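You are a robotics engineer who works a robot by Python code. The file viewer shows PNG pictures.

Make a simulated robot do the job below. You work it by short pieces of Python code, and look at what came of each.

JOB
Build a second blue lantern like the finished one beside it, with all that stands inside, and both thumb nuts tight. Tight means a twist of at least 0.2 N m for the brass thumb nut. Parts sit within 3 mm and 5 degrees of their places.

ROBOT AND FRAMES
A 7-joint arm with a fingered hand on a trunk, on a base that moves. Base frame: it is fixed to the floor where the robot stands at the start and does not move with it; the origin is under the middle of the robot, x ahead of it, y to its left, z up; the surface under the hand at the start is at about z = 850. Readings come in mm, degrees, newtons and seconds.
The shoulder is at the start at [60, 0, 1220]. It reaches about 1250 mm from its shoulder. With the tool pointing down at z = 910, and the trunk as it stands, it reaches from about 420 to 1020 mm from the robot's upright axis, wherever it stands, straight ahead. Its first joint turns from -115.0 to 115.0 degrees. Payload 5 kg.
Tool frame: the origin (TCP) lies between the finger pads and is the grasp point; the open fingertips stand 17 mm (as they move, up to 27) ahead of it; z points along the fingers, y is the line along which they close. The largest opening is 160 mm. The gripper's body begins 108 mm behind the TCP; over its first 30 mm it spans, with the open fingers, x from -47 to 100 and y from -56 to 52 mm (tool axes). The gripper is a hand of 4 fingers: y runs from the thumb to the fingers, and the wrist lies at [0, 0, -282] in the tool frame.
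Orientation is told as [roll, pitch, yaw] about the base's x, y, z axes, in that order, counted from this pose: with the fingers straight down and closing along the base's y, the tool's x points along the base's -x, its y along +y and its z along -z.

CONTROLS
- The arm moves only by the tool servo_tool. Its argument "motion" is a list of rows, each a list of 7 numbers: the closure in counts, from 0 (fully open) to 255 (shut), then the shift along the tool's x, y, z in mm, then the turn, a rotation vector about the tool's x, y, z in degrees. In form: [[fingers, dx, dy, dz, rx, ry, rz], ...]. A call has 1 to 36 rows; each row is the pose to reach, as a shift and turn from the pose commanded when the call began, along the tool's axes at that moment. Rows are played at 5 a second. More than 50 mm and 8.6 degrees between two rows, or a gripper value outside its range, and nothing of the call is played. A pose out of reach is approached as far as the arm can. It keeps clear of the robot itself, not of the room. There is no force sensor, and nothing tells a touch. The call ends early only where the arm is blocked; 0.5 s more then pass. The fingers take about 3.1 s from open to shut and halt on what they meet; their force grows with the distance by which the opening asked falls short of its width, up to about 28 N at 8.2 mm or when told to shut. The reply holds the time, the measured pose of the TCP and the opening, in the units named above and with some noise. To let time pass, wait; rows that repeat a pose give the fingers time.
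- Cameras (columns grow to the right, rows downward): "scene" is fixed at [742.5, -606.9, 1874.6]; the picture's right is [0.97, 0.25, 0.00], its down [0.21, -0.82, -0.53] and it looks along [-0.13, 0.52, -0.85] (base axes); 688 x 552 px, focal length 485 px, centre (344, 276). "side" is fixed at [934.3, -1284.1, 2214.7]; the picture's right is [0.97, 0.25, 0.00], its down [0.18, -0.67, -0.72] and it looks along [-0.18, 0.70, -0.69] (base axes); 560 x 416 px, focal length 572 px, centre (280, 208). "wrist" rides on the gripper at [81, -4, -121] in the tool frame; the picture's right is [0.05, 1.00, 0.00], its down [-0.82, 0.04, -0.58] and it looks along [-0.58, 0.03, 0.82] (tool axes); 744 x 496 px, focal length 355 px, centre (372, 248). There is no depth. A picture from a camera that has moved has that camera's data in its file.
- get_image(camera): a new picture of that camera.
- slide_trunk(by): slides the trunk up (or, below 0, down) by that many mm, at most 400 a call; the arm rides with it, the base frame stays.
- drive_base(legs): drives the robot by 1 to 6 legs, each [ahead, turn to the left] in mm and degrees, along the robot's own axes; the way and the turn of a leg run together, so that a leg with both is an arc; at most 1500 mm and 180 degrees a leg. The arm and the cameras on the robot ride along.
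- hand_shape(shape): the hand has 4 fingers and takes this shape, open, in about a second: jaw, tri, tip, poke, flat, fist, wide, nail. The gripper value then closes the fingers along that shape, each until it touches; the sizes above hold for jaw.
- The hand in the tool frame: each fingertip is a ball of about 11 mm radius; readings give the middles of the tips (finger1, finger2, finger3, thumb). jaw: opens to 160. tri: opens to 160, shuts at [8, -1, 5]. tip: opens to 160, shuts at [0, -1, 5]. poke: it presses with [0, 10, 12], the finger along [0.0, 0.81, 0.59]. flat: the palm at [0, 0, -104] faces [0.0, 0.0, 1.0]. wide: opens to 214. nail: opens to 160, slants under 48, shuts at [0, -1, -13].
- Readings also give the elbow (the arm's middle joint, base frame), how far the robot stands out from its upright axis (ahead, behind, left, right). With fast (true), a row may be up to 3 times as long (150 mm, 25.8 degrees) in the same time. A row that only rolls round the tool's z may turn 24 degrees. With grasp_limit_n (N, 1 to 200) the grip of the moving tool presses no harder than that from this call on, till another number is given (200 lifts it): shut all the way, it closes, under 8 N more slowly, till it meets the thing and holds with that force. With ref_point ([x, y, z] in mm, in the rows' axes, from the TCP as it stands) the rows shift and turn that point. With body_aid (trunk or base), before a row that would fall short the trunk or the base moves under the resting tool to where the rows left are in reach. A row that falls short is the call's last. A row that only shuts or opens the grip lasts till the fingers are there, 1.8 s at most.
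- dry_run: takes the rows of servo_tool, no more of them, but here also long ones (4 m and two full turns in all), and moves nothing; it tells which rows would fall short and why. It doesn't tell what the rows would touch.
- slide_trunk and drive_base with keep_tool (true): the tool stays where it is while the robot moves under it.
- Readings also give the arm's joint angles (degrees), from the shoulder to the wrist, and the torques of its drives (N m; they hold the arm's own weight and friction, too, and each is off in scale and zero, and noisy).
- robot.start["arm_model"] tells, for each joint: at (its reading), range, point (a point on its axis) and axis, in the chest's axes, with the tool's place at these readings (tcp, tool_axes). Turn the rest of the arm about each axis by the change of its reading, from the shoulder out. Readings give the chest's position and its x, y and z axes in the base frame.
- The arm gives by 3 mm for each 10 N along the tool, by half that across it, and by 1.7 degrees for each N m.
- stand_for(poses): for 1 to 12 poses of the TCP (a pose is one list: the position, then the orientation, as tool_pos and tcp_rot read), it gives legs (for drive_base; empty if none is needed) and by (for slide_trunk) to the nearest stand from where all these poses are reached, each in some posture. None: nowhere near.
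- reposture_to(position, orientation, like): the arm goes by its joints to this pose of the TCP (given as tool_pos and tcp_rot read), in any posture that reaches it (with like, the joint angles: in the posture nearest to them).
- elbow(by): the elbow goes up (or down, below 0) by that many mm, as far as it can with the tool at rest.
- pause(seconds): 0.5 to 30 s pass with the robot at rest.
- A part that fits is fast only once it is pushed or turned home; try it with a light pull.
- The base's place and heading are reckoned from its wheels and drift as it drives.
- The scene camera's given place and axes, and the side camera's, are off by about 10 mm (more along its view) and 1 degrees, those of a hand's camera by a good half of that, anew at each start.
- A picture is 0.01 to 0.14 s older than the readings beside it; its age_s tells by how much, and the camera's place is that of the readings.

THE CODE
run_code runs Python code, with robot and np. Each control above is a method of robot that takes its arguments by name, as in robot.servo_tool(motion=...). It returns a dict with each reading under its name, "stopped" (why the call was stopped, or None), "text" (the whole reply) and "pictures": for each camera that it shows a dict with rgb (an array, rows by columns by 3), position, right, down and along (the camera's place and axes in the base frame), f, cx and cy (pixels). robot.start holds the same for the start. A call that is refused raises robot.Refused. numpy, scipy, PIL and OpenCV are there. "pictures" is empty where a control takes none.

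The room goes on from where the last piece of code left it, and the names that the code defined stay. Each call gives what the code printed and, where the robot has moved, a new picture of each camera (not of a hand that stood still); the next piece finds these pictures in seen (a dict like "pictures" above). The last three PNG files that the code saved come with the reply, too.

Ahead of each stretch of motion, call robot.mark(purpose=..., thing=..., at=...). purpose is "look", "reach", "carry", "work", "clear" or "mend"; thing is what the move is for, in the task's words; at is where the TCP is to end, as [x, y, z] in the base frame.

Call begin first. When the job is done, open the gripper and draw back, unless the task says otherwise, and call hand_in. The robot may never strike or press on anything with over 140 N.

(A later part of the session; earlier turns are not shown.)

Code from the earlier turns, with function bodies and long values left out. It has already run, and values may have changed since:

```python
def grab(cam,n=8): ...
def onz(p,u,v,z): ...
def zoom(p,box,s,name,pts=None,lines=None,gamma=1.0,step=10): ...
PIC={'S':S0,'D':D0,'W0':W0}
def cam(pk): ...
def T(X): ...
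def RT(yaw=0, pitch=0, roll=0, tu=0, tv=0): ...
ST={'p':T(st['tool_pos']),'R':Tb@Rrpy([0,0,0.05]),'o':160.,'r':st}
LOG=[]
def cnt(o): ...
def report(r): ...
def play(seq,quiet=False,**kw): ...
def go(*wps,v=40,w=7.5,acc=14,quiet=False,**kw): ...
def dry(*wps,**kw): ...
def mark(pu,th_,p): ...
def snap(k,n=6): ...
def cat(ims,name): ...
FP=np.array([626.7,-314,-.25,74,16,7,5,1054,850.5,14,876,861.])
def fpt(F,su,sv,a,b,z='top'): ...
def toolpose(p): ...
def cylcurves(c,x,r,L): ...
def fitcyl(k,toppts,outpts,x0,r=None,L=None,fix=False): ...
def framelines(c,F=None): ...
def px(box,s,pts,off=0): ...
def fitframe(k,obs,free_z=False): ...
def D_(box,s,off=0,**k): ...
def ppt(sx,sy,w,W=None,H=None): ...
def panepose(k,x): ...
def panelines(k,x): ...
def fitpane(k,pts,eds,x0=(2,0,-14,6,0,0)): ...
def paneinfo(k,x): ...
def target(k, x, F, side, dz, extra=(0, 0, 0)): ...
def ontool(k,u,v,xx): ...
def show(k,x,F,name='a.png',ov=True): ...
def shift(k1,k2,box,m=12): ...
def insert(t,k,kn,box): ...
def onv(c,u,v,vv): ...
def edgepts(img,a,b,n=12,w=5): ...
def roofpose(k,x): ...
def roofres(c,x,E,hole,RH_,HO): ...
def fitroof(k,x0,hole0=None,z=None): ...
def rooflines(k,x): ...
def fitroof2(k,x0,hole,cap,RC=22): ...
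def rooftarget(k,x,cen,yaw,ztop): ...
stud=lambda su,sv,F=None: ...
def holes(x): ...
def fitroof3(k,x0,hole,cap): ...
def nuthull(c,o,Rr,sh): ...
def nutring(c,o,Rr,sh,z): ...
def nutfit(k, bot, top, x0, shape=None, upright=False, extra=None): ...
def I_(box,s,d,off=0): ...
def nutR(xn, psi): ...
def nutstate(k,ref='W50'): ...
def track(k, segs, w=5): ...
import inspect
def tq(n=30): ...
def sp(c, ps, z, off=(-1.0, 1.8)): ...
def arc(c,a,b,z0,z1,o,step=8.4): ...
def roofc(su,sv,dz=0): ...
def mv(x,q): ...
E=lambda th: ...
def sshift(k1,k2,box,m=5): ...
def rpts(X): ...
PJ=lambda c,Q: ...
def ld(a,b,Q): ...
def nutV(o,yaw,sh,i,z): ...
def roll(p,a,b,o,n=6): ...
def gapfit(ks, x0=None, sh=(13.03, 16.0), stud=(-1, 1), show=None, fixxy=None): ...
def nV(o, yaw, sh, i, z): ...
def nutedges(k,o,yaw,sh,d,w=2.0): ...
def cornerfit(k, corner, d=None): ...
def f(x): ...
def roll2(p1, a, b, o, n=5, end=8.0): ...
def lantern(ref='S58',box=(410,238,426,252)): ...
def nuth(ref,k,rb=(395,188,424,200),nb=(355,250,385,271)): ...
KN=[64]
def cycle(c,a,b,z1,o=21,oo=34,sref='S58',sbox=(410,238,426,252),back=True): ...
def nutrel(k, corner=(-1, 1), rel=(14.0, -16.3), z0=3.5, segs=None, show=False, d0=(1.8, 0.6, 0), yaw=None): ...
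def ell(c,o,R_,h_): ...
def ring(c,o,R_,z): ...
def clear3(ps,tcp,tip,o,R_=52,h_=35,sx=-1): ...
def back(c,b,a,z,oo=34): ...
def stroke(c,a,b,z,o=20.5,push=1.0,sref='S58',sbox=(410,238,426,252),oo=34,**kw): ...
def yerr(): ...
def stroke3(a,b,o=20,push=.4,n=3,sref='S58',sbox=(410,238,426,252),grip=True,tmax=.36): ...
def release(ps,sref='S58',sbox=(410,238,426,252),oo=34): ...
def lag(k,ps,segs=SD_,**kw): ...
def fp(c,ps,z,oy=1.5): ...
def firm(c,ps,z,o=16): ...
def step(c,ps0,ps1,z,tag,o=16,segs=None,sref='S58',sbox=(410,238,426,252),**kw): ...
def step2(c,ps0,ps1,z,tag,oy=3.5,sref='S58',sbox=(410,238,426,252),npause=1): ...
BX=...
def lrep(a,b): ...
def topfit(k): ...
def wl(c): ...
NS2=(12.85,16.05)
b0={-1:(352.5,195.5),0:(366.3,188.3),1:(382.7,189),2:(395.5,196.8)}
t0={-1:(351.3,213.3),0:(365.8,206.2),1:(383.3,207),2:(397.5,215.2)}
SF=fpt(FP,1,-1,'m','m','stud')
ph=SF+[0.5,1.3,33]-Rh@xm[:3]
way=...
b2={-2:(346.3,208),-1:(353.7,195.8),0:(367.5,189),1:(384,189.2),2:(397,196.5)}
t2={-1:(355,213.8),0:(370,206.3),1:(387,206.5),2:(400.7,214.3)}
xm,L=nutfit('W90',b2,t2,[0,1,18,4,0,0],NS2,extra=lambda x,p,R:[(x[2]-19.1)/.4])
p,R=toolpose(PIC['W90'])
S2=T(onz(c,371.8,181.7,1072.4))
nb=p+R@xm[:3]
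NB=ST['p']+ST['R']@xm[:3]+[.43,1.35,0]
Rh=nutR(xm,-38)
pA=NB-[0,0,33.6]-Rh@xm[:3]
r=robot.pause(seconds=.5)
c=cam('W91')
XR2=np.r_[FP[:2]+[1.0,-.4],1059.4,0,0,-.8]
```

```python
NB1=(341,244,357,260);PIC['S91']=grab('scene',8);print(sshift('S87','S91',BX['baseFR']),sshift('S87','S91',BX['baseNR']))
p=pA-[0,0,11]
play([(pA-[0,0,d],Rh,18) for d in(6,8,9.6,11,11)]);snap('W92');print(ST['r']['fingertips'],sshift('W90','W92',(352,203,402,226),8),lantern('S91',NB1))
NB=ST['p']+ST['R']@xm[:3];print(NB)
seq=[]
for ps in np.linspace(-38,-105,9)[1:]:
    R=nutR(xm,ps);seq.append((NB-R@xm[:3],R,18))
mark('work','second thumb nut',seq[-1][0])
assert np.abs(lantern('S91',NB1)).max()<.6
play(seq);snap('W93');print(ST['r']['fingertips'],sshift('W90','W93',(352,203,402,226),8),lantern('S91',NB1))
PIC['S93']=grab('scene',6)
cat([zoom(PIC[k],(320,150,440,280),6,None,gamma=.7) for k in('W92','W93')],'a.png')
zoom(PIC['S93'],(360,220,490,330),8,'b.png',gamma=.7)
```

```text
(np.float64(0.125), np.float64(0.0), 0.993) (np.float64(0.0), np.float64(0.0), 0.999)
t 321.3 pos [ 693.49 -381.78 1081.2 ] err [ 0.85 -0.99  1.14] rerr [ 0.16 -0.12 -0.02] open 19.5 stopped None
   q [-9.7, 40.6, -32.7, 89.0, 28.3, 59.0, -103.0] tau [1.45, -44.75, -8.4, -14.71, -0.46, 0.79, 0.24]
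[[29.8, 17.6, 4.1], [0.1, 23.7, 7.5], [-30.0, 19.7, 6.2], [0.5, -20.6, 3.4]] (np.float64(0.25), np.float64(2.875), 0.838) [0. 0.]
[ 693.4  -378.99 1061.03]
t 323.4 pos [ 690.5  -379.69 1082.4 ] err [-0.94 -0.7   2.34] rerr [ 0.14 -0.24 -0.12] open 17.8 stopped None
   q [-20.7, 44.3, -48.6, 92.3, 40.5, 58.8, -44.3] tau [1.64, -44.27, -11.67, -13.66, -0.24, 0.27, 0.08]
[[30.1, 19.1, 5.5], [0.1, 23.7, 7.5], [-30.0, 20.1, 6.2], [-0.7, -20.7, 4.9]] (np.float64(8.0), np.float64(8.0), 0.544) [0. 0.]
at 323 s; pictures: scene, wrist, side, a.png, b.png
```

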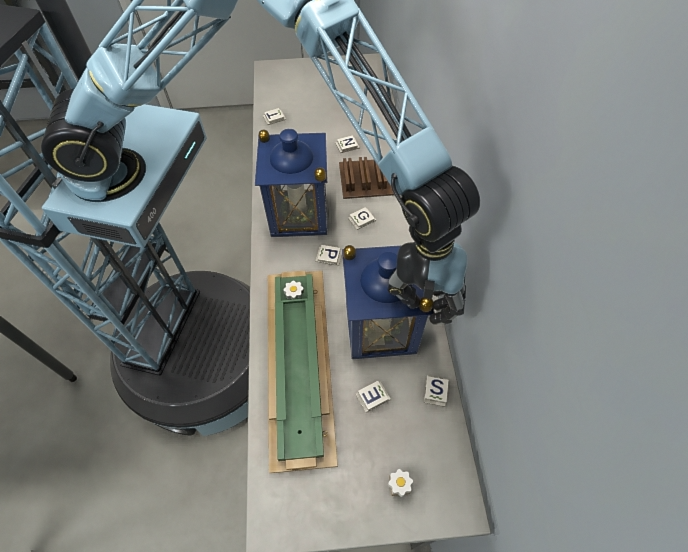

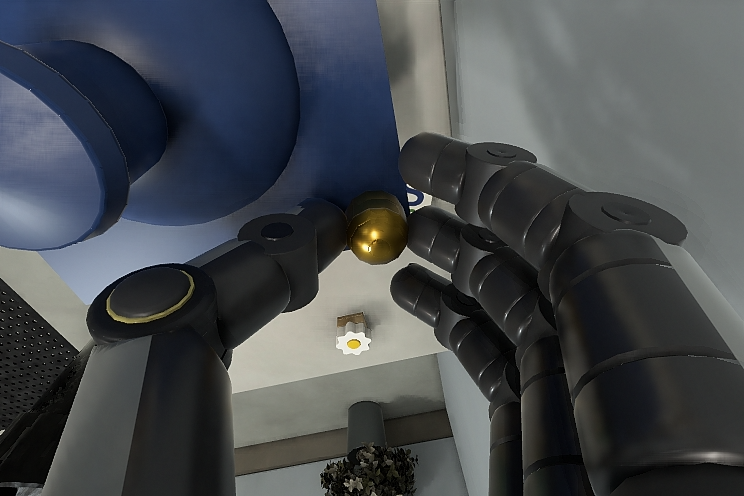

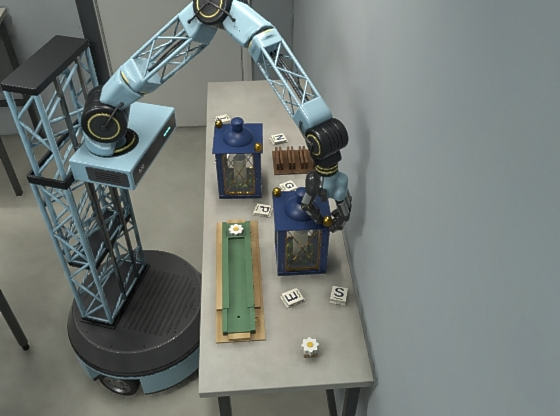

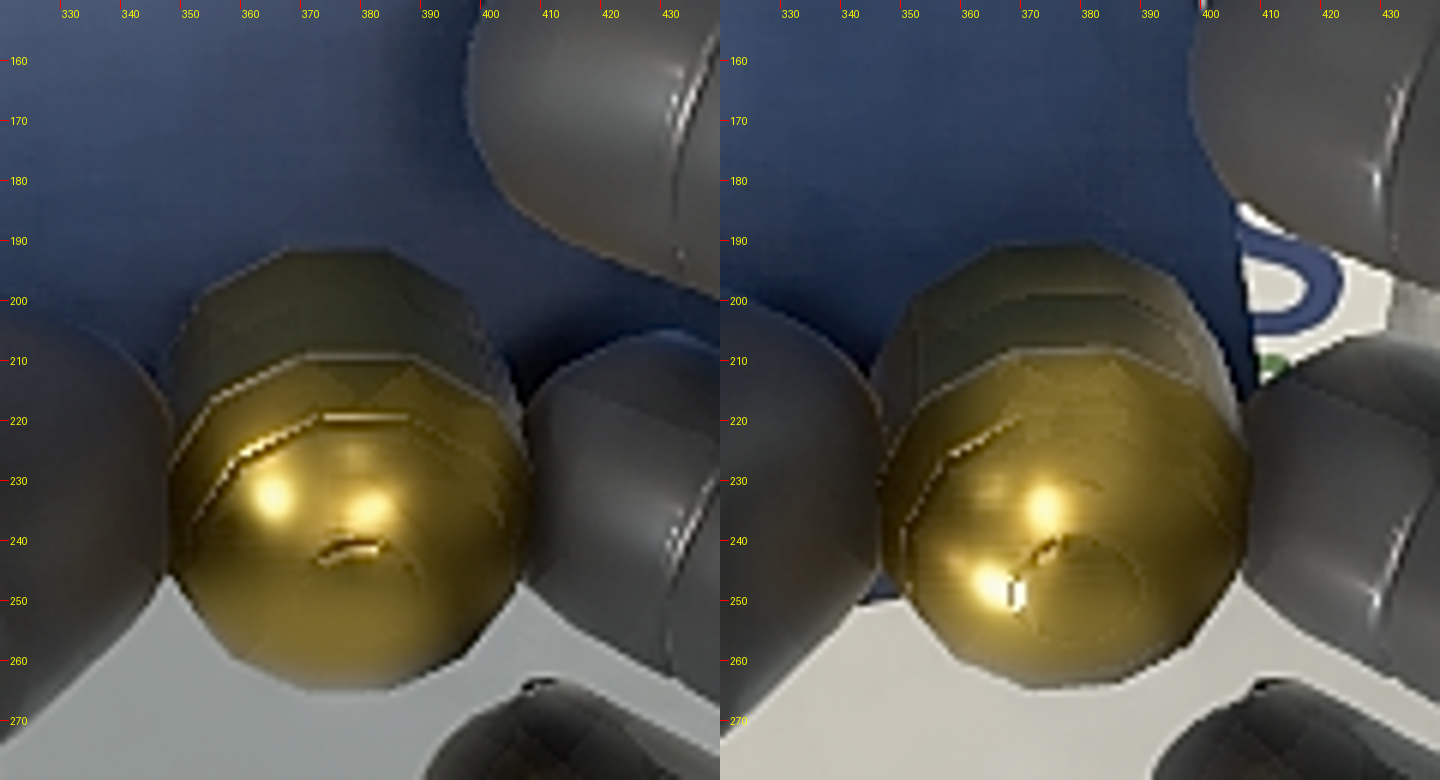

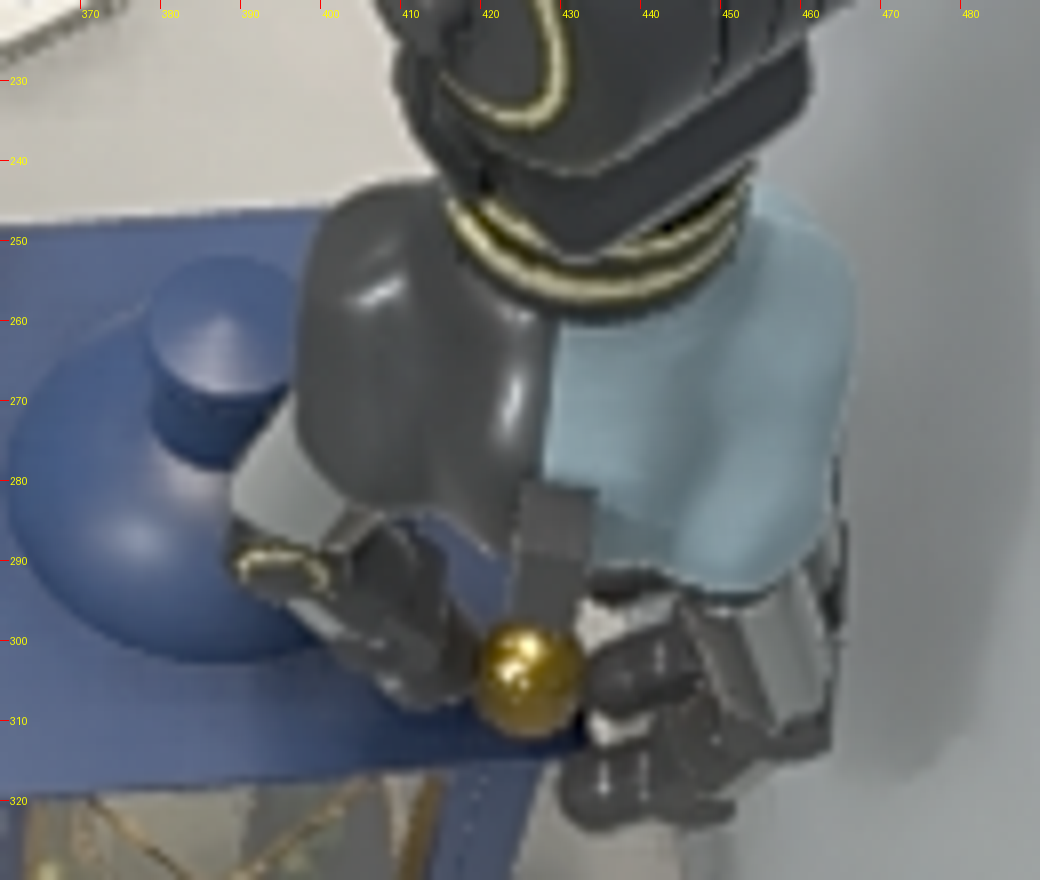

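```python
CF=np.array([693.4,-379.3]);p=ST['p'].copy();R=ST['R'].copy()
r=play([(p+[0,0,1.2],R,21),(p+[0,0,2.2],R,24),(p+[0,0,2.2],R,35)]);sh=lantern('S91',NB1);print(r['fingertips'],sh);snap('W93b')
assert r['fingertips'][3][1]<-26.5 and np.abs(sh).max()<.7
go(dict(p=np.r_[CF,1082.0],R=RT(-35),o=35),w=8.3,acc=60)
snap('W94');print(ST['r']['fingertips'],lantern('S91',NB1))
RELF=(-16.5,17.6);SGF=[((24,0),(70,0)),((0,75),(0,130))]
pts=nutrel('W94',corner=(1,-1),rel=RELF,segs=SGF,z0=4.5,show=True,d0=(1,0,0))
zoom(PIC['W94'],(200,20,680,300),3,'a.png',gamma=.7,step=50,pts=pts)
cat([zoom(PIC[k],(320,150,440,280),6,None,gamma=.7) for k in('W93b','W94')],'b.png')
```

```text
t 324.8 pos [ 691.45 -380.02 1081.6 ] err [ 0.01 -1.03 -0.66] rerr [ 0.05 -0.22  0.18] open 34.3 stopped None
   q [-20.7, 44.2, -48.6, 92.2, 40.3, 58.9, -44.4] tau [2.06, -46.05, -13.2, -15.3, -0.11, 0.26, 0.12]
[[30.1, 28.4, 6.3], [0.0, 29.0, 6.6], [-29.8, 27.6, 5.7], [0.1, -30.6, 5.0]] [0. 0.]
t 327.3 pos [ 693.12 -380.7  1081.7 ] err [-0.28 -1.4  -0.3 ] rerr [0.14 0.02 0.2 ] open 34.3 stopped None
   q [-11.9, 40.8, -33.9, 88.9, 25.5, 58.2, -103.4] tau [0.6, -47.78, -10.1, -16.83, -0.15, 0.51, 0.15]
[[30.1, 28.4, 6.3], [-0.1, 28.0, 6.4], [-29.8, 27.6, 5.7], [0.1, -30.6, 5.0]] [0. 0.]
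W94 gap 3.84 side 1.53 yaw 19.1 res 0.08
at 327 s; pictures: scene, wrist, side, a.png, b.png
```

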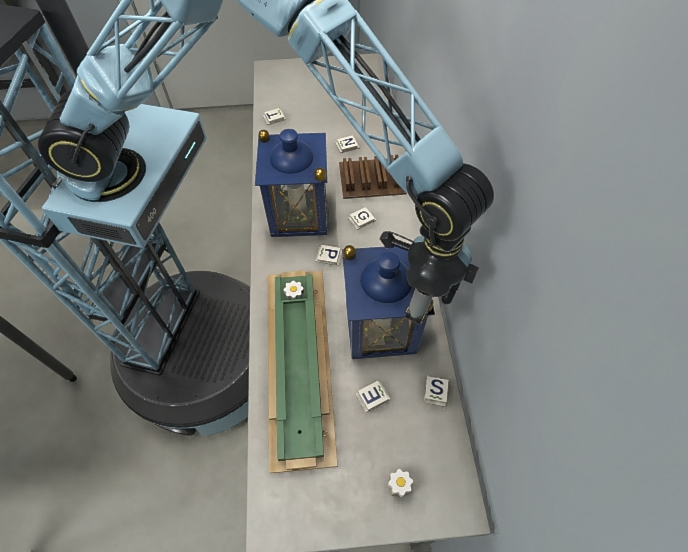

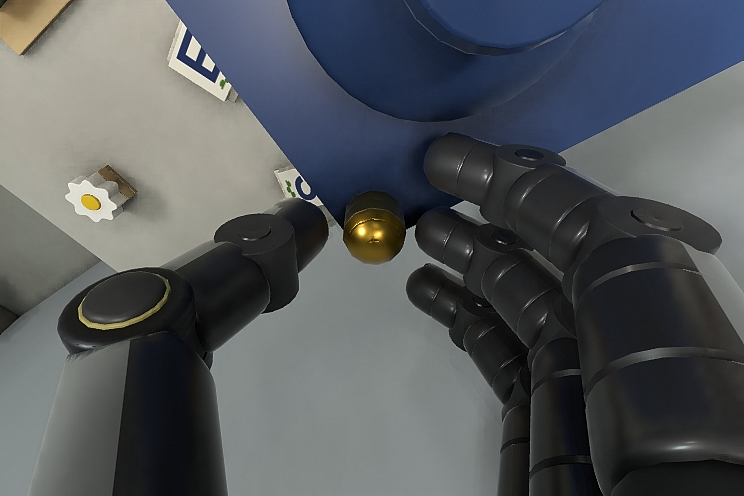

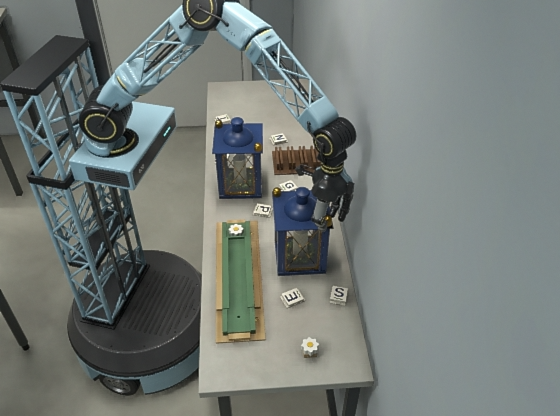

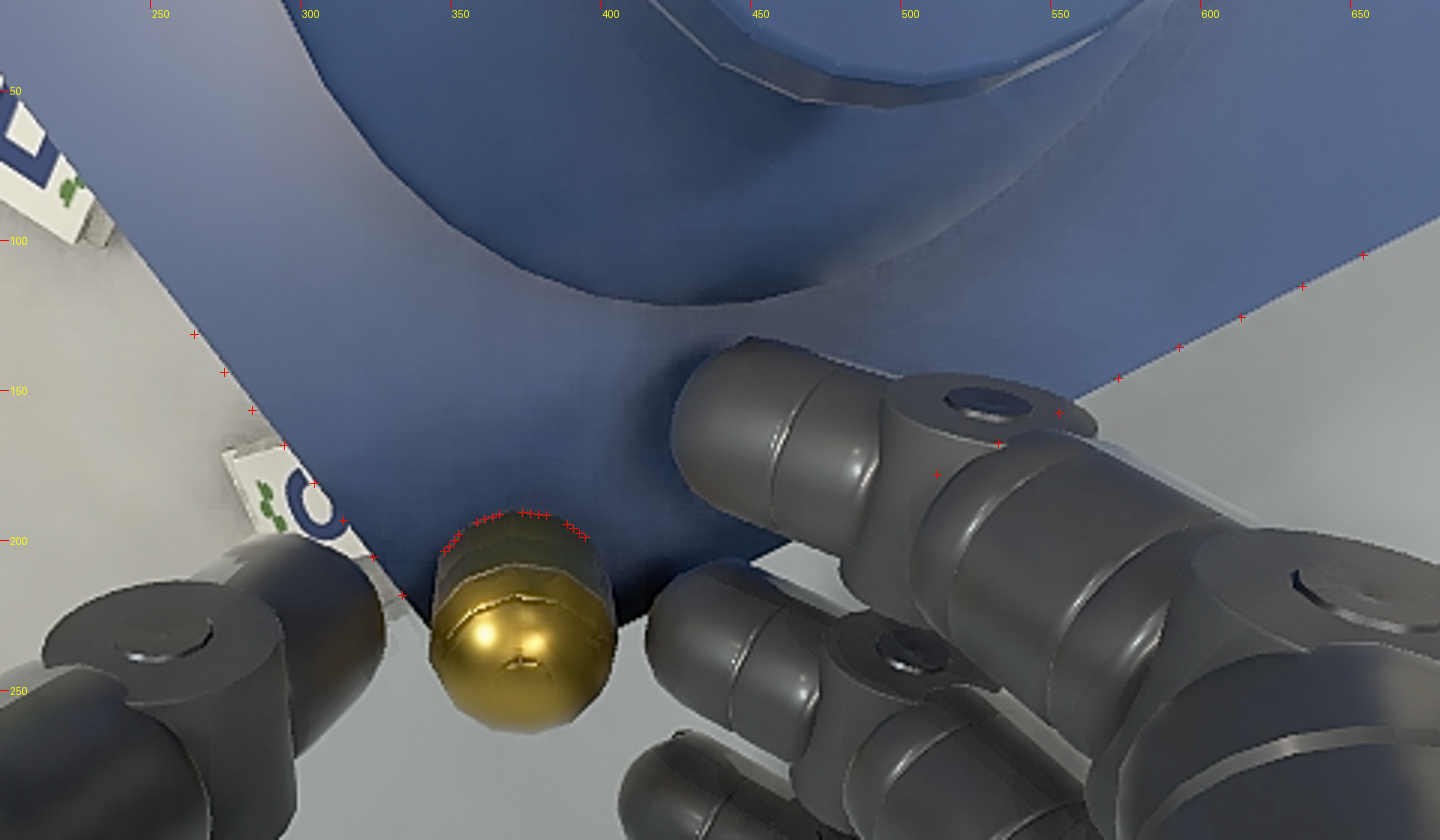

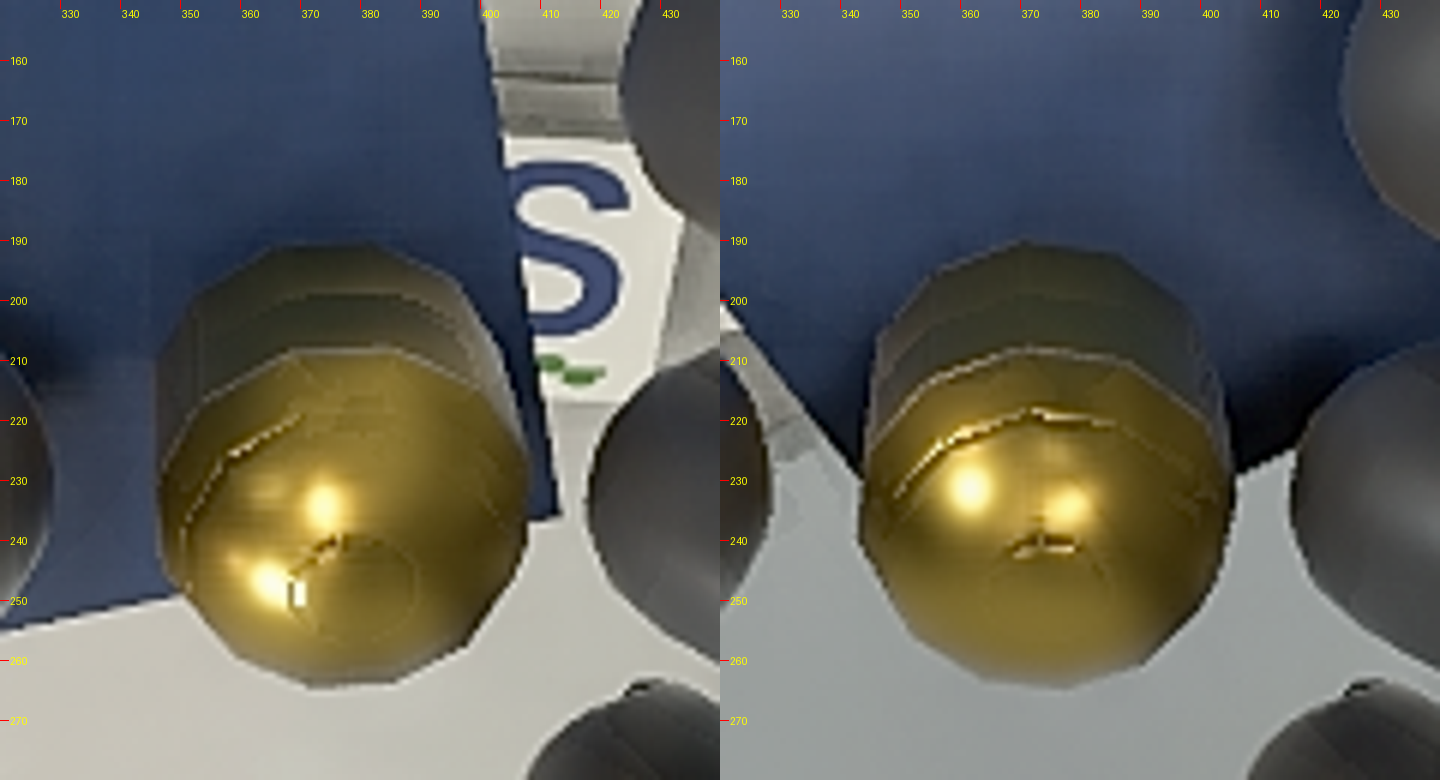

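```python
src=inspect.getsource(nutrel).replace("8,1.8) for s_ in SS]","8,(5 if it==0 else 1.8)) for s_ in SS]").replace("def nutrel","def nutrel2");exec(src)
SGF=[((14,0),(24,0)),((0,19.5),(0,22.5))];SGE=[((0,5),(0,30)),((30,0),(38,0))]
p1=nutrel2('W94',corner=(1,-1),rel=RELF,segs=SGF,z0=4.5,show=True,d0=(1,0,0));p2=nutrel2('W93b',corner=(1,-1),rel=RELF,segs=SGE,z0=4.5,show=True,d0=(1,0,0))
cat([zoom(PIC[k],(310,150,440,280),6,None,gamma=.7,pts=q) for k,q in(('W93b',p2),('W94',p1))],'b.png')
oc=np.array([627.5,-314.9,1059.4])
for ps in(-38,-35,-32,-29,-26,-23):print(ps,[float(round(clear3(ps,np.array([693.1,-380.7,z]),y,oc,52,32.5,1),1)) for z in(1082,1080.5,1079) for y in(15,20,28)])
print('BL ref',[float(round(clear3(-61,np.array([559.8,-246.8,1079.3]),y,np.r_[FP[:2]+[1.6,.1],1059.4],52,32.5),1)) for y in(15,20,28)])
def knuck(ps,tcp,oc):return float(round(min(np.linalg.norm((tcp+RT(ps)@np.array([x,-77,0]))[:2]-oc[:2]) for x in np.linspace(-16,16,9))-22,1))
print('BL',[knuck(a,np.array([559.8,-246.8,0]),np.r_[FP[:2]+[1.6,.1],0]) for a in(22,25)],'FR',[(a,knuck(a,np.array([693.1,-380.7,0]),oc)) for a in(-108,-110,-112,-114,-116)])
```

```text
W94 gap 6.02 side 0.62 yaw 19.2 res 0.09
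W93b gap 6.27 side -0.45 yaw 18.5 res 0.08
-38 [2.7, 3.1, 4.5, 2.0, 2.4, 3.9, 1.4, 1.8, 3.3]
-35 [1.9, 2.0, 2.9, 1.3, 1.4, 2.3, 0.6, 0.7, 1.6]
-32 [1.3, 1.1, 1.4, 0.7, 0.4, 0.7, 0.0, -0.3, 0.1]
-29 [0.9, 0.3, 0.0, 0.2, -0.5, -0.7, -0.5, -1.1, -1.3]
-26 [0.5, -0.5, -1.2, -0.2, -1.2, -2.0, -0.9, -1.9, -2.7]
-23 [0.2, -1.0, -2.4, -0.5, -1.8, -3.1, -1.1, -2.5, -3.9]
BL ref [2.2, 1.5, 1.2]
BL [2.7, -0.3] FR [(-108, 4.9), (-110, 2.5), (-112, 0.1), (-114, -2.1), (-116, -4.0)]
at 327 s; pictures: b.png
```

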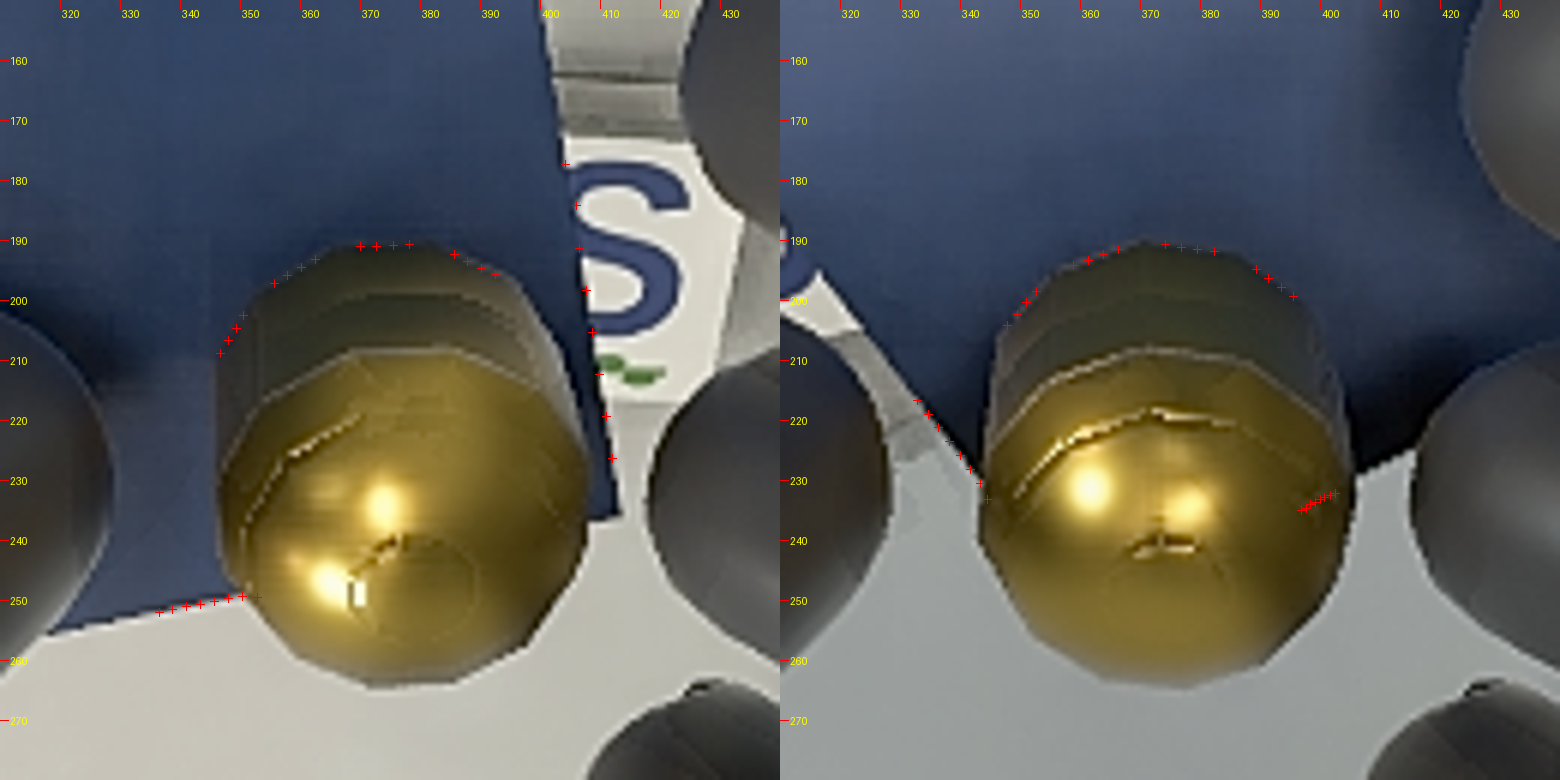

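```python
SGF=[((16,0),(25,0)),((0,26),(0,29))];SGE=[((0,5),(0,30)),((34,0),(41,0))]
kwF=dict(corner=(1,-1),rel=RELF,d0=(1,0,0))
nutrel2('W94',segs=SGF,z0=5,**kwF);nutrel2('W93b',segs=SGE,z0=5,**kwF)
CF=np.array([694.1,-379.9]);KN[0]=95;a=-35;g=5.0
for i in range(4):
    k=stroke(CF,a,-112 if i==0 else -113,0,o=19,push=1.0,sref='S91',sbox=NB1);b=-112 if i==0 else -113
    pe=nutrel2(k+'b',segs=SGE,z0=g,show=True,**kwF);g-=.22
    a=-32;back(CF,b,a,max(1079.4,1077.7+g));snap(k,4);pf=nutrel2(k,segs=SGF,z0=g,show=True,**kwF);print('   f1',ST['r']['fingertips'][0],lantern('S91',NB1))
    if np.abs(lantern('S91',NB1)).max()>.6:break
cat([zoom(PIC[q],(310,110,470,280),5,None,gamma=.7,pts=pp) for q,pp in((k+'b',pe),(k,pf))],'b.png');print(ST['r']['time'])
```

```text
W94 gap 6.43 side 0.52 yaw 19.2 res 0.07
W93b gap 6.48 side -0.46 yaw 18.5 res 0.09
W95 turned: tau7 0.08 rerr -0.2 [0.3, 21.5, 5.3] [-0.3, -22.3, 4.1] lantern [0. 0.]
   released [-0.3, 27.5, 7.2] [0.0, -29.4, 5.4] lantern [0. 0.] z 1080.9
W95b gap 6.19 side -0.77 yaw 6.3 res 0.04
W95 gap 5.45 side 0.53 yaw 5.1 res 0.02
   f1 [29.9, 27.9, 5.9] [0. 0.]
W96 turned: tau7 0.13 rerr -0.2 [-0.2, 21.5, 7.3] [-0.4, -23.0, 4.0] lantern [0. 0.]
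   released [0.0, 28.0, 5.8] [0.0, -30.6, 3.7] lantern [0. 0.] z 1082.6
W96b gap 5.64 side -0.66 yaw 18.8 res 0.06
W96 gap 5.65 side 0.59 yaw 18.5 res 0.09
   f1 [30.1, 27.8, 5.8] [0. 0.]
W97 turned: tau7 0.13 rerr 0.0 [0.1, 22.6, 6.5] [-0.3, -23.3, 3.8] lantern [0. 0.]
   released [0.3, 28.3, 6.3] [0.4, -30.6, 3.8] lantern [0. 0.] z 1081.0
W97b gap 5.94 side -0.77 yaw 7.1 res 0.07
W97 gap 5.25 side 0.59 yaw 5.2 res 0.02
   f1 [29.8, 28.1, 7.0] [0. 0.]
W98 turned: tau7 0.15 rerr -0.0 [-0.1, 22.4, 5.2] [-0.1, -23.4, 3.9] lantern [0. 0.]
   released [-0.4, 27.2, 7.0] [0.5, -31.1, 4.0] lantern [0. 0.] z 1081.1
W98b gap 5.68 side -0.71 yaw 17.4 res 0.05
W98 gap 5.11 side 0.36 yaw 18.7 res 0.06
   f1 [30.3, 26.5, 6.1] [0. 0.]
348.9
at 349 s; pictures: scene, wrist, side, b.png
```

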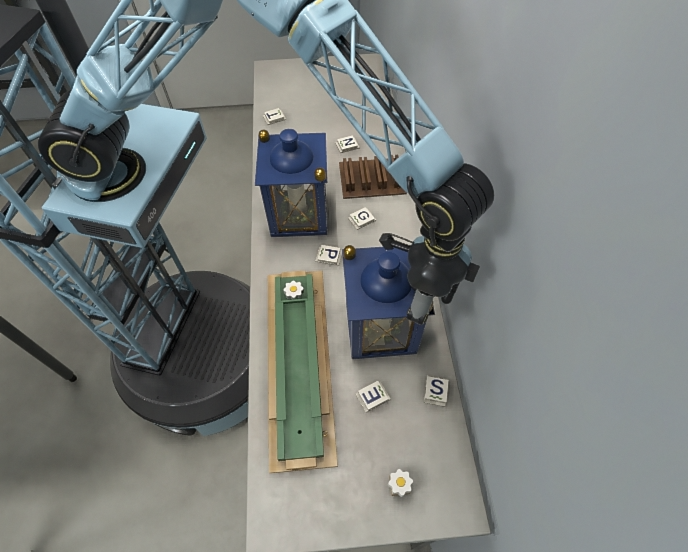

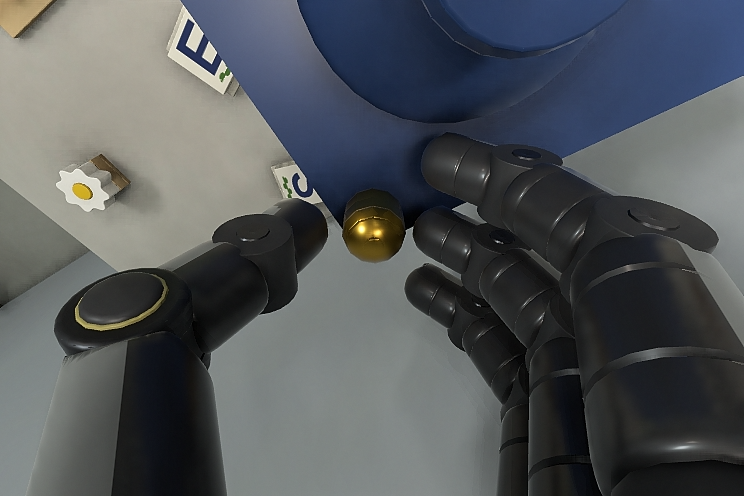

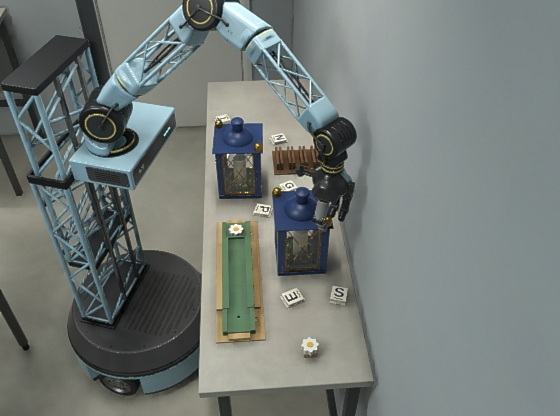

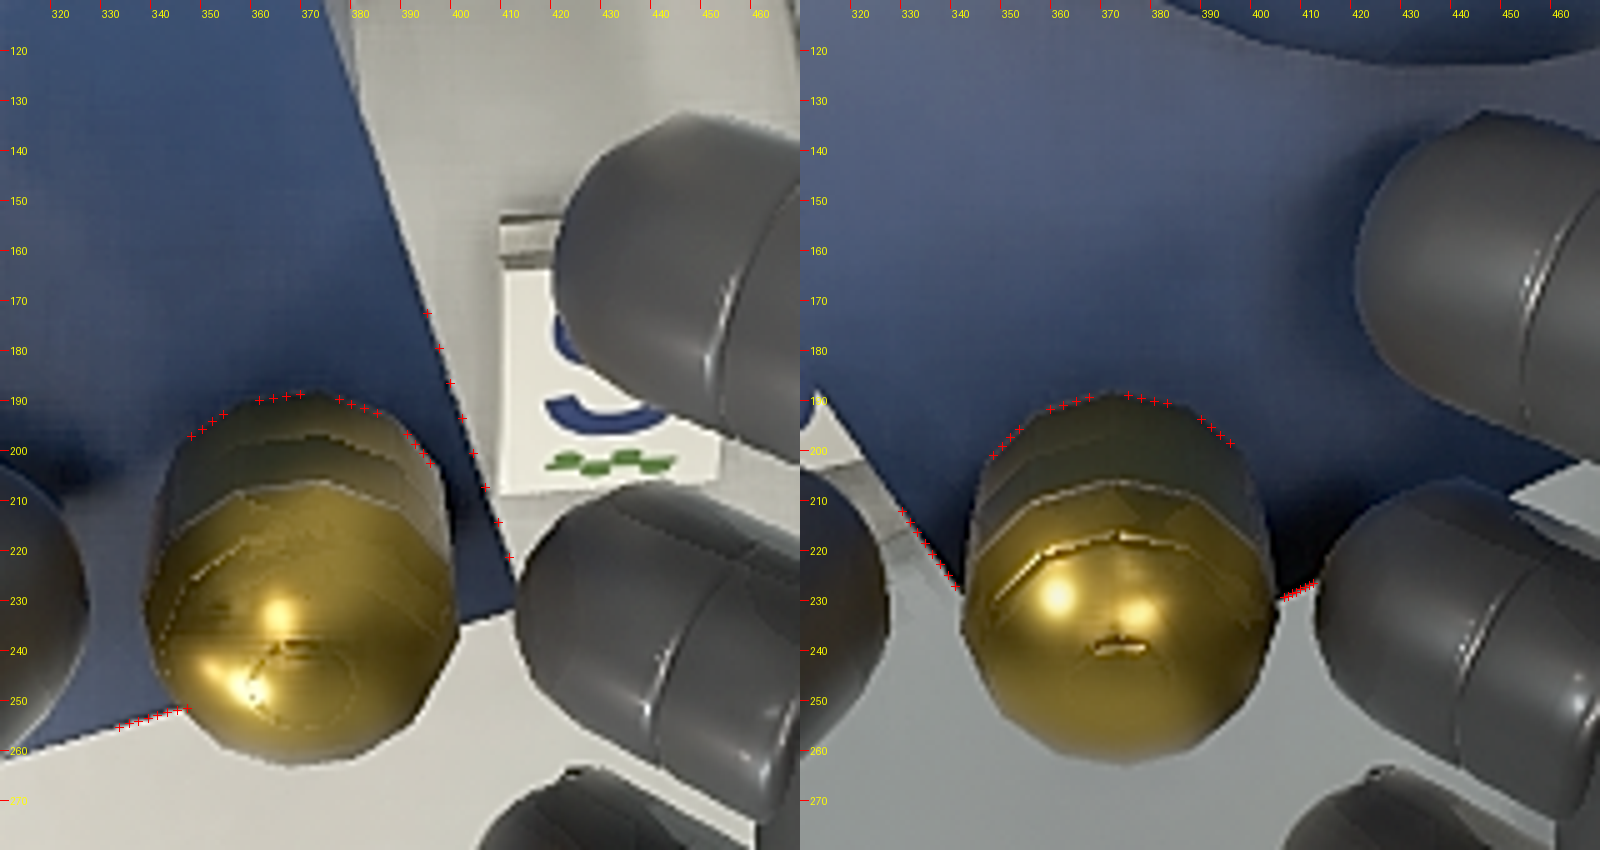

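```python
RELF=(-16.1,16.75);kwF['rel']=RELF;g=4.0;a=-32;GH=[]
for i in range(12):
    k=stroke(CF,a,-113,0,o=19,push=.7,sref='S91',sbox=NB1);t7=LOG[-2][1]['joint torques'][6];g-=.21
    g1,y1=nutrel2(k+'b',segs=SGE,z0=g,**kwF);z=max(1079.5,1077.6+g);a=-32 if z>1080.3 else -33.5
    back(CF,-113,a,z);snap(k,4);g2,y2=nutrel2(k,segs=SGF,z0=g,**kwF);GH.append((g1,g2,y1));sh=lantern('S91',NB1);print('   f1',ST['r']['fingertips'][0],sh)
    if np.abs(sh).max()>.6 or t7>.36 or (g1+g2)/2<1.1:break
print(np.array(GH),ST['r']['time'])
cat([zoom(PIC[q],(310,110,470,280),5,None,gamma=.7) for q in(k+'b',k)],'b.png')
```

```text
W99 turned: tau7 0.11 rerr 0.0 [0.3, 20.7, 7.2] [-0.1, -22.6, 3.6] lantern [0. 0.]
   released [0.2, 27.5, 7.0] [0.5, -29.1, 4.8] lantern [0. 0.] z 1080.0
W99b gap 3.37 side 0.05 yaw 3.9 res 0.05
W99 gap 3.08 side -0.06 yaw 1.1 res 0.03
   f1 [30.0, 28.4, 5.6] [0. 0.]
W100 turned: tau7 0.1 rerr -0.3 [0.3, 20.6, 6.3] [-0.8, -23.4, 3.7] lantern [0. 0.]
   released [-0.2, 26.3, 7.0] [0.1, -30.5, 3.7] lantern [0. 0.] z 1080.4
W100b gap 3.37 side -0.01 yaw 12.6 res 0.04
W100 gap 2.72 side 0.05 yaw 10.0 res 0.03
   f1 [29.9, 27.1, 5.6] [0. 0.]
W101 turned: tau7 0.13 rerr -0.1 [0.0, 20.7, 6.1] [0.8, -22.8, 3.7] lantern [0. 0.]
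   released [0.3, 28.1, 7.4] [-0.4, -29.7, 4.2] lantern [0. 0.] z 1079.7
W101b gap 2.80 side 0.15 yaw 26.0 res 0.04
W101 gap 2.88 side -0.05 yaw 26.3 res 0.05
   f1 [30.1, 27.3, 6.0] [0. 0.]
W102 turned: tau7 0.12 rerr -0.2 [0.0, 20.9, 7.7] [0.0, -23.0, 3.4] lantern [0. 0.]
   released [0.2, 27.3, 6.4] [-0.3, -29.6, 3.6] lantern [0. 0.] z 1080.2
W102b gap 2.83 side 0.04 yaw 7.0 res 0.07
W102 gap 2.27 side -0.02 yaw 4.3 res 0.04
   f1 [29.3, 27.7, 6.1] [0. 0.]
W103 turned: tau7 0.08 rerr -0.2 [0.5, 22.1, 7.6] [0.2, -22.6, 3.7] lantern [0. 0.]
   released [0.3, 28.1, 6.7] [0.3, -30.0, 3.8] lantern [0. 0.] z 1081.9
W103b gap 2.88 side -0.04 yaw 17.1 res 0.04
W103 gap 2.11 side -0.02 yaw 17.7 res 0.04
   f1 [30.4, 27.0, 6.0] [0. 0.]
W104 turned: tau7 0.17 rerr -0.2 [0.1, 21.6, 5.2] [0.3, -23.2, 3.7] lantern [0. 0.]
   released [0.0, 26.3, 6.2] [-0.4, -30.3, 4.0] lantern [0. 0.] z 1081.5
W104b gap 2.60 side -0.03 yaw 10.2 res 0.04
W104 gap 2.29 side -0.06 yaw 9.2 res 0.07
   f1 [30.3, 26.9, 6.5] [0. 0.]
W105 turned: tau7 0.11 rerr -0.0 [0.1, 22.9, 5.7] [0.0, -23.1, 3.7] lantern [0. 0.]
   released [0.1, 28.6, 5.1] [0.8, -29.6, 4.2] lantern [0. 0.] z 1079.5
W105b gap 2.23 side 0.01 yaw 26.1 res 0.01
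W105 gap 1.76 side -0.13 yaw 26.3 res 0.06
   f1 [30.1, 27.5, 5.7] [0. 0.]
W106 turned: tau7 0.08 rerr -0.1 [-0.5, 21.6, 6.6] [0.3, -22.7, 4.1] lantern [0. 0.]
   released [0.0, 28.5, 7.0] [-0.8, -30.3, 4.3] lantern [0. 0.] z 1079.6
W106b gap 1.70 side 0.13 yaw 9.6 res 0.06
W106 gap 2.18 side 0.04 yaw 9.5 res 0.07
   f1 [30.0, 27.9, 6.7] [0. 0.]
W107 turned: tau7 0.12 rerr -0.1 [-0.2, 21.2, 6.1] [-0.2, -23.3, 4.3] lantern [0. 0.]
   released [0.4, 27.4, 7.1] [-0.5, -29.7, 4.0] lantern [0. 0.] z 1079.1
W107b gap 2.02 side -0.01 yaw 2.2 res 0.06
W107 gap 1.41 side -0.08 yaw 2.4 res 0.06
   f1 [29.9, 26.8, 5.7] [0. 0.]
W108 turned: tau7 0.24 rerr -0.1 [0.6, 22.5, 7.3] [0.1, -23.0, 3.8] lantern [0. 0.]
   released [0.1, 27.6, 7.0] [0.4, -29.3, 3.2] lantern [0. 0.] z 1080.4
W108b gap 1.15 side 0.07 yaw 15.5 res 0.08
W108 gap 1.22 side -0.15 yaw 15.2 res 0.03
   f1 [29.7, 28.6, 6.9] [0. 0.]
W109 turned: tau7 0.14 rerr -0.5 [0.0, 21.6, 6.5] [-0.6, -23.5, 3.2] lantern [0.   0.12]
   released [0.3, 27.6, 6.0] [-0.6, -32.0, 3.6] lantern [0.   0.12] z 1079.1
W109b gap 1.10 side 0.05 yaw 4.4 res 0.05
W109 gap 0.45 side -0.16 yaw 29.6 res 0.02
   f1 [29.5, 28.1, 5.6] [0. 0.]
[[ 3.37  3.08  3.94]
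 [ 3.37  2.72 12.63]
 [ 2.8   2.88 26.04]
 [ 2.83  2.27  6.98]
 [ 2.88  2.11 17.05]
 [ 2.6   2.29 10.17]
 [ 2.23  1.76 26.06]
 [ 1.7   2.18  9.58]
 [ 2.02  1.41  2.2 ]
 [ 1.15  1.22 15.55]
 [ 1.1   0.45  4.44]] 408.0
at 408 s; pictures: scene, wrist, side, b.png
```

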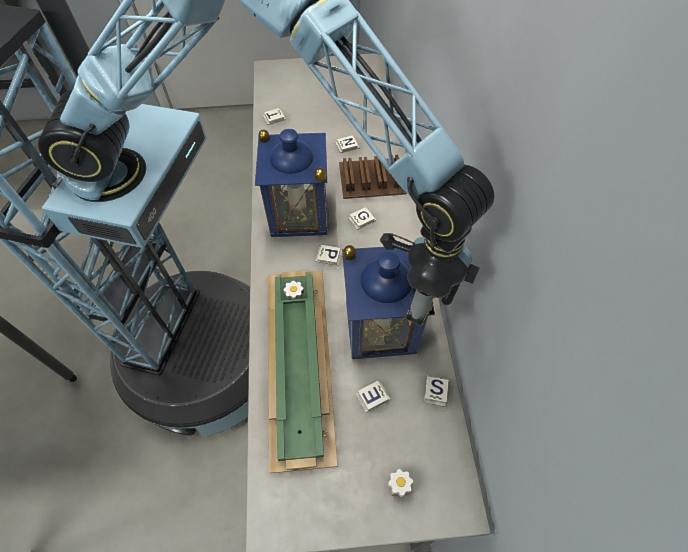

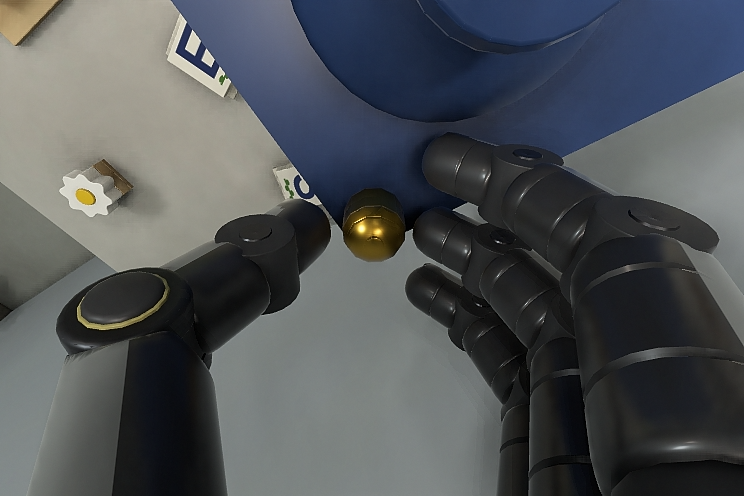

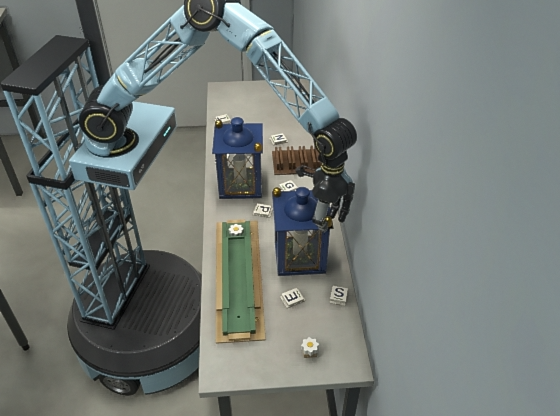

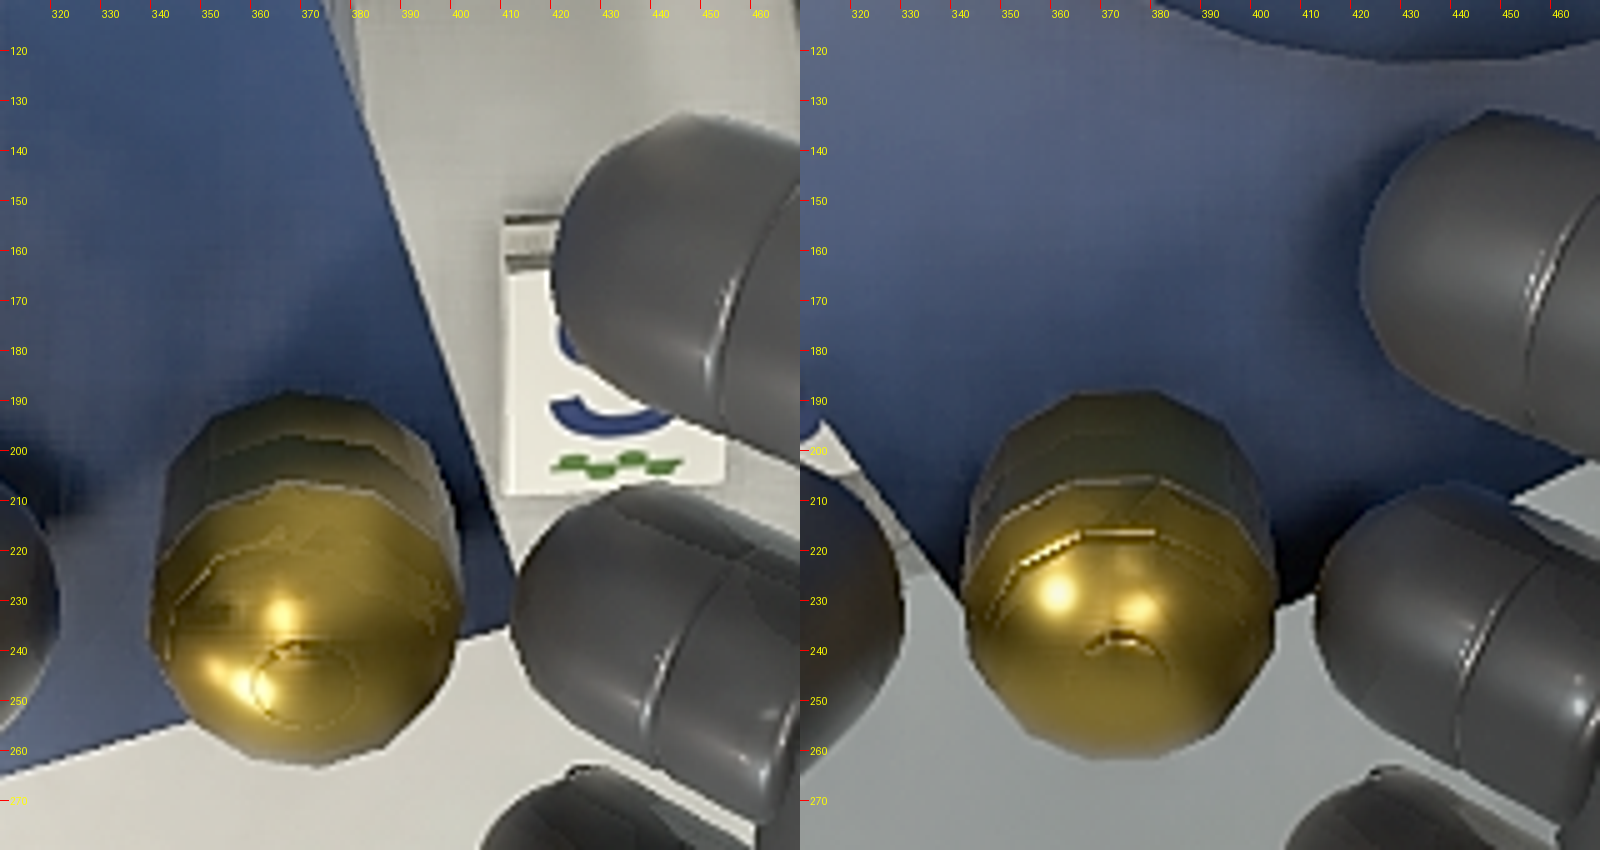

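```python
exec(inspect.getsource(topfit).replace("o=np.r_[559.8,-247.3,1059.6]","o=np.r_[693.7,-381.0,1060.0]").replace("def topfit","def topF").replace("208.5)>4.5","207)>4.5").replace("print(k,'yaw',b[1],b[2],round(b[0],2));return b[3]","return b[1]"))
print([topF(q) for q in('W108b','W108','W109b','W109')])
k=stroke(CF,-33.5,-113,0,o=19,push=.5,sref='S91',sbox=NB1);nutrel2(k+'b',segs=SGE,z0=.8,**kwF)
back(CF,-113,-34,1079.4);snap(k,4);nutrel2(k,segs=SGF,z0=.8,**kwF)
def stroke4(a,b,y0,o=19,push=.3):
    p=ST['p'].copy();pd=p-[0,0,push];k='W%d'%KN[0];KN[0]+=1;ang=a+(b-a)*np.array([0,.27,.52,.76,1]);y=y0
    for j in range(4):
        a0,a1=ang[j:j+2];s=([(p,RT(a),o)] if j==0 else[])+[(pd,RT(a0+(a1-a0)*t),o) for t in(.33,.7,1)]
        r=play(s,quiet=True);snap(k+'s%d'%j,4);sh=lantern('S91',NB1);t7=r['joint torques'][6];y1=topF(k+'s%d'%j);adv=(y-y1+4)%30-4;y=y1
        print(k,'psi %.0f'%a1,'hand %.0f nut %.1f'%(a0-a1,adv),'tau7',t7,'yerr',yerr(),'lantern',sh)
        if t7>.36 or np.abs(sh).max()>.6 or (j>0 and adv<7):return k,a1,True,y
    return k,b,False,y
k,ps,hit,y=stroke4(-34,-113,topF(k));print(hit)
```

```text
[np.float64(13.0), np.float64(14.0), np.float64(0.5), np.float64(0.0)]
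W110 turned: tau7 0.13 rerr 0.1 [0.2, 22.4, 6.5] [0.8, -23.2, 4.1] lantern [0.   0.12]
   released [0.0, 27.5, 6.3] [0.7, -29.8, 4.5] lantern [0.   0.12] z 1079.0
W110b gap 1.06 side -0.05 yaw 12.0 res 0.06
W110 gap 0.31 side -0.33 yaw 8.1 res 0.03
W111 psi -55 hand 21 nut 16.0 tau7 0.19 yerr -0.07 lantern [0. 0.]
W111 psi -75 hand 20 nut 11.5 tau7 0.11 yerr 0.08 lantern [0. 0.]
W111 psi -94 hand 19 nut 18.5 tau7 0.09 yerr 0.04 lantern [0. 0.]
W111 psi -113 hand 19 nut 19.5 tau7 0.13 yerr -0.1 lantern [0.   0.12]
False
at 418 s; pictures: scene, wrist, side
```

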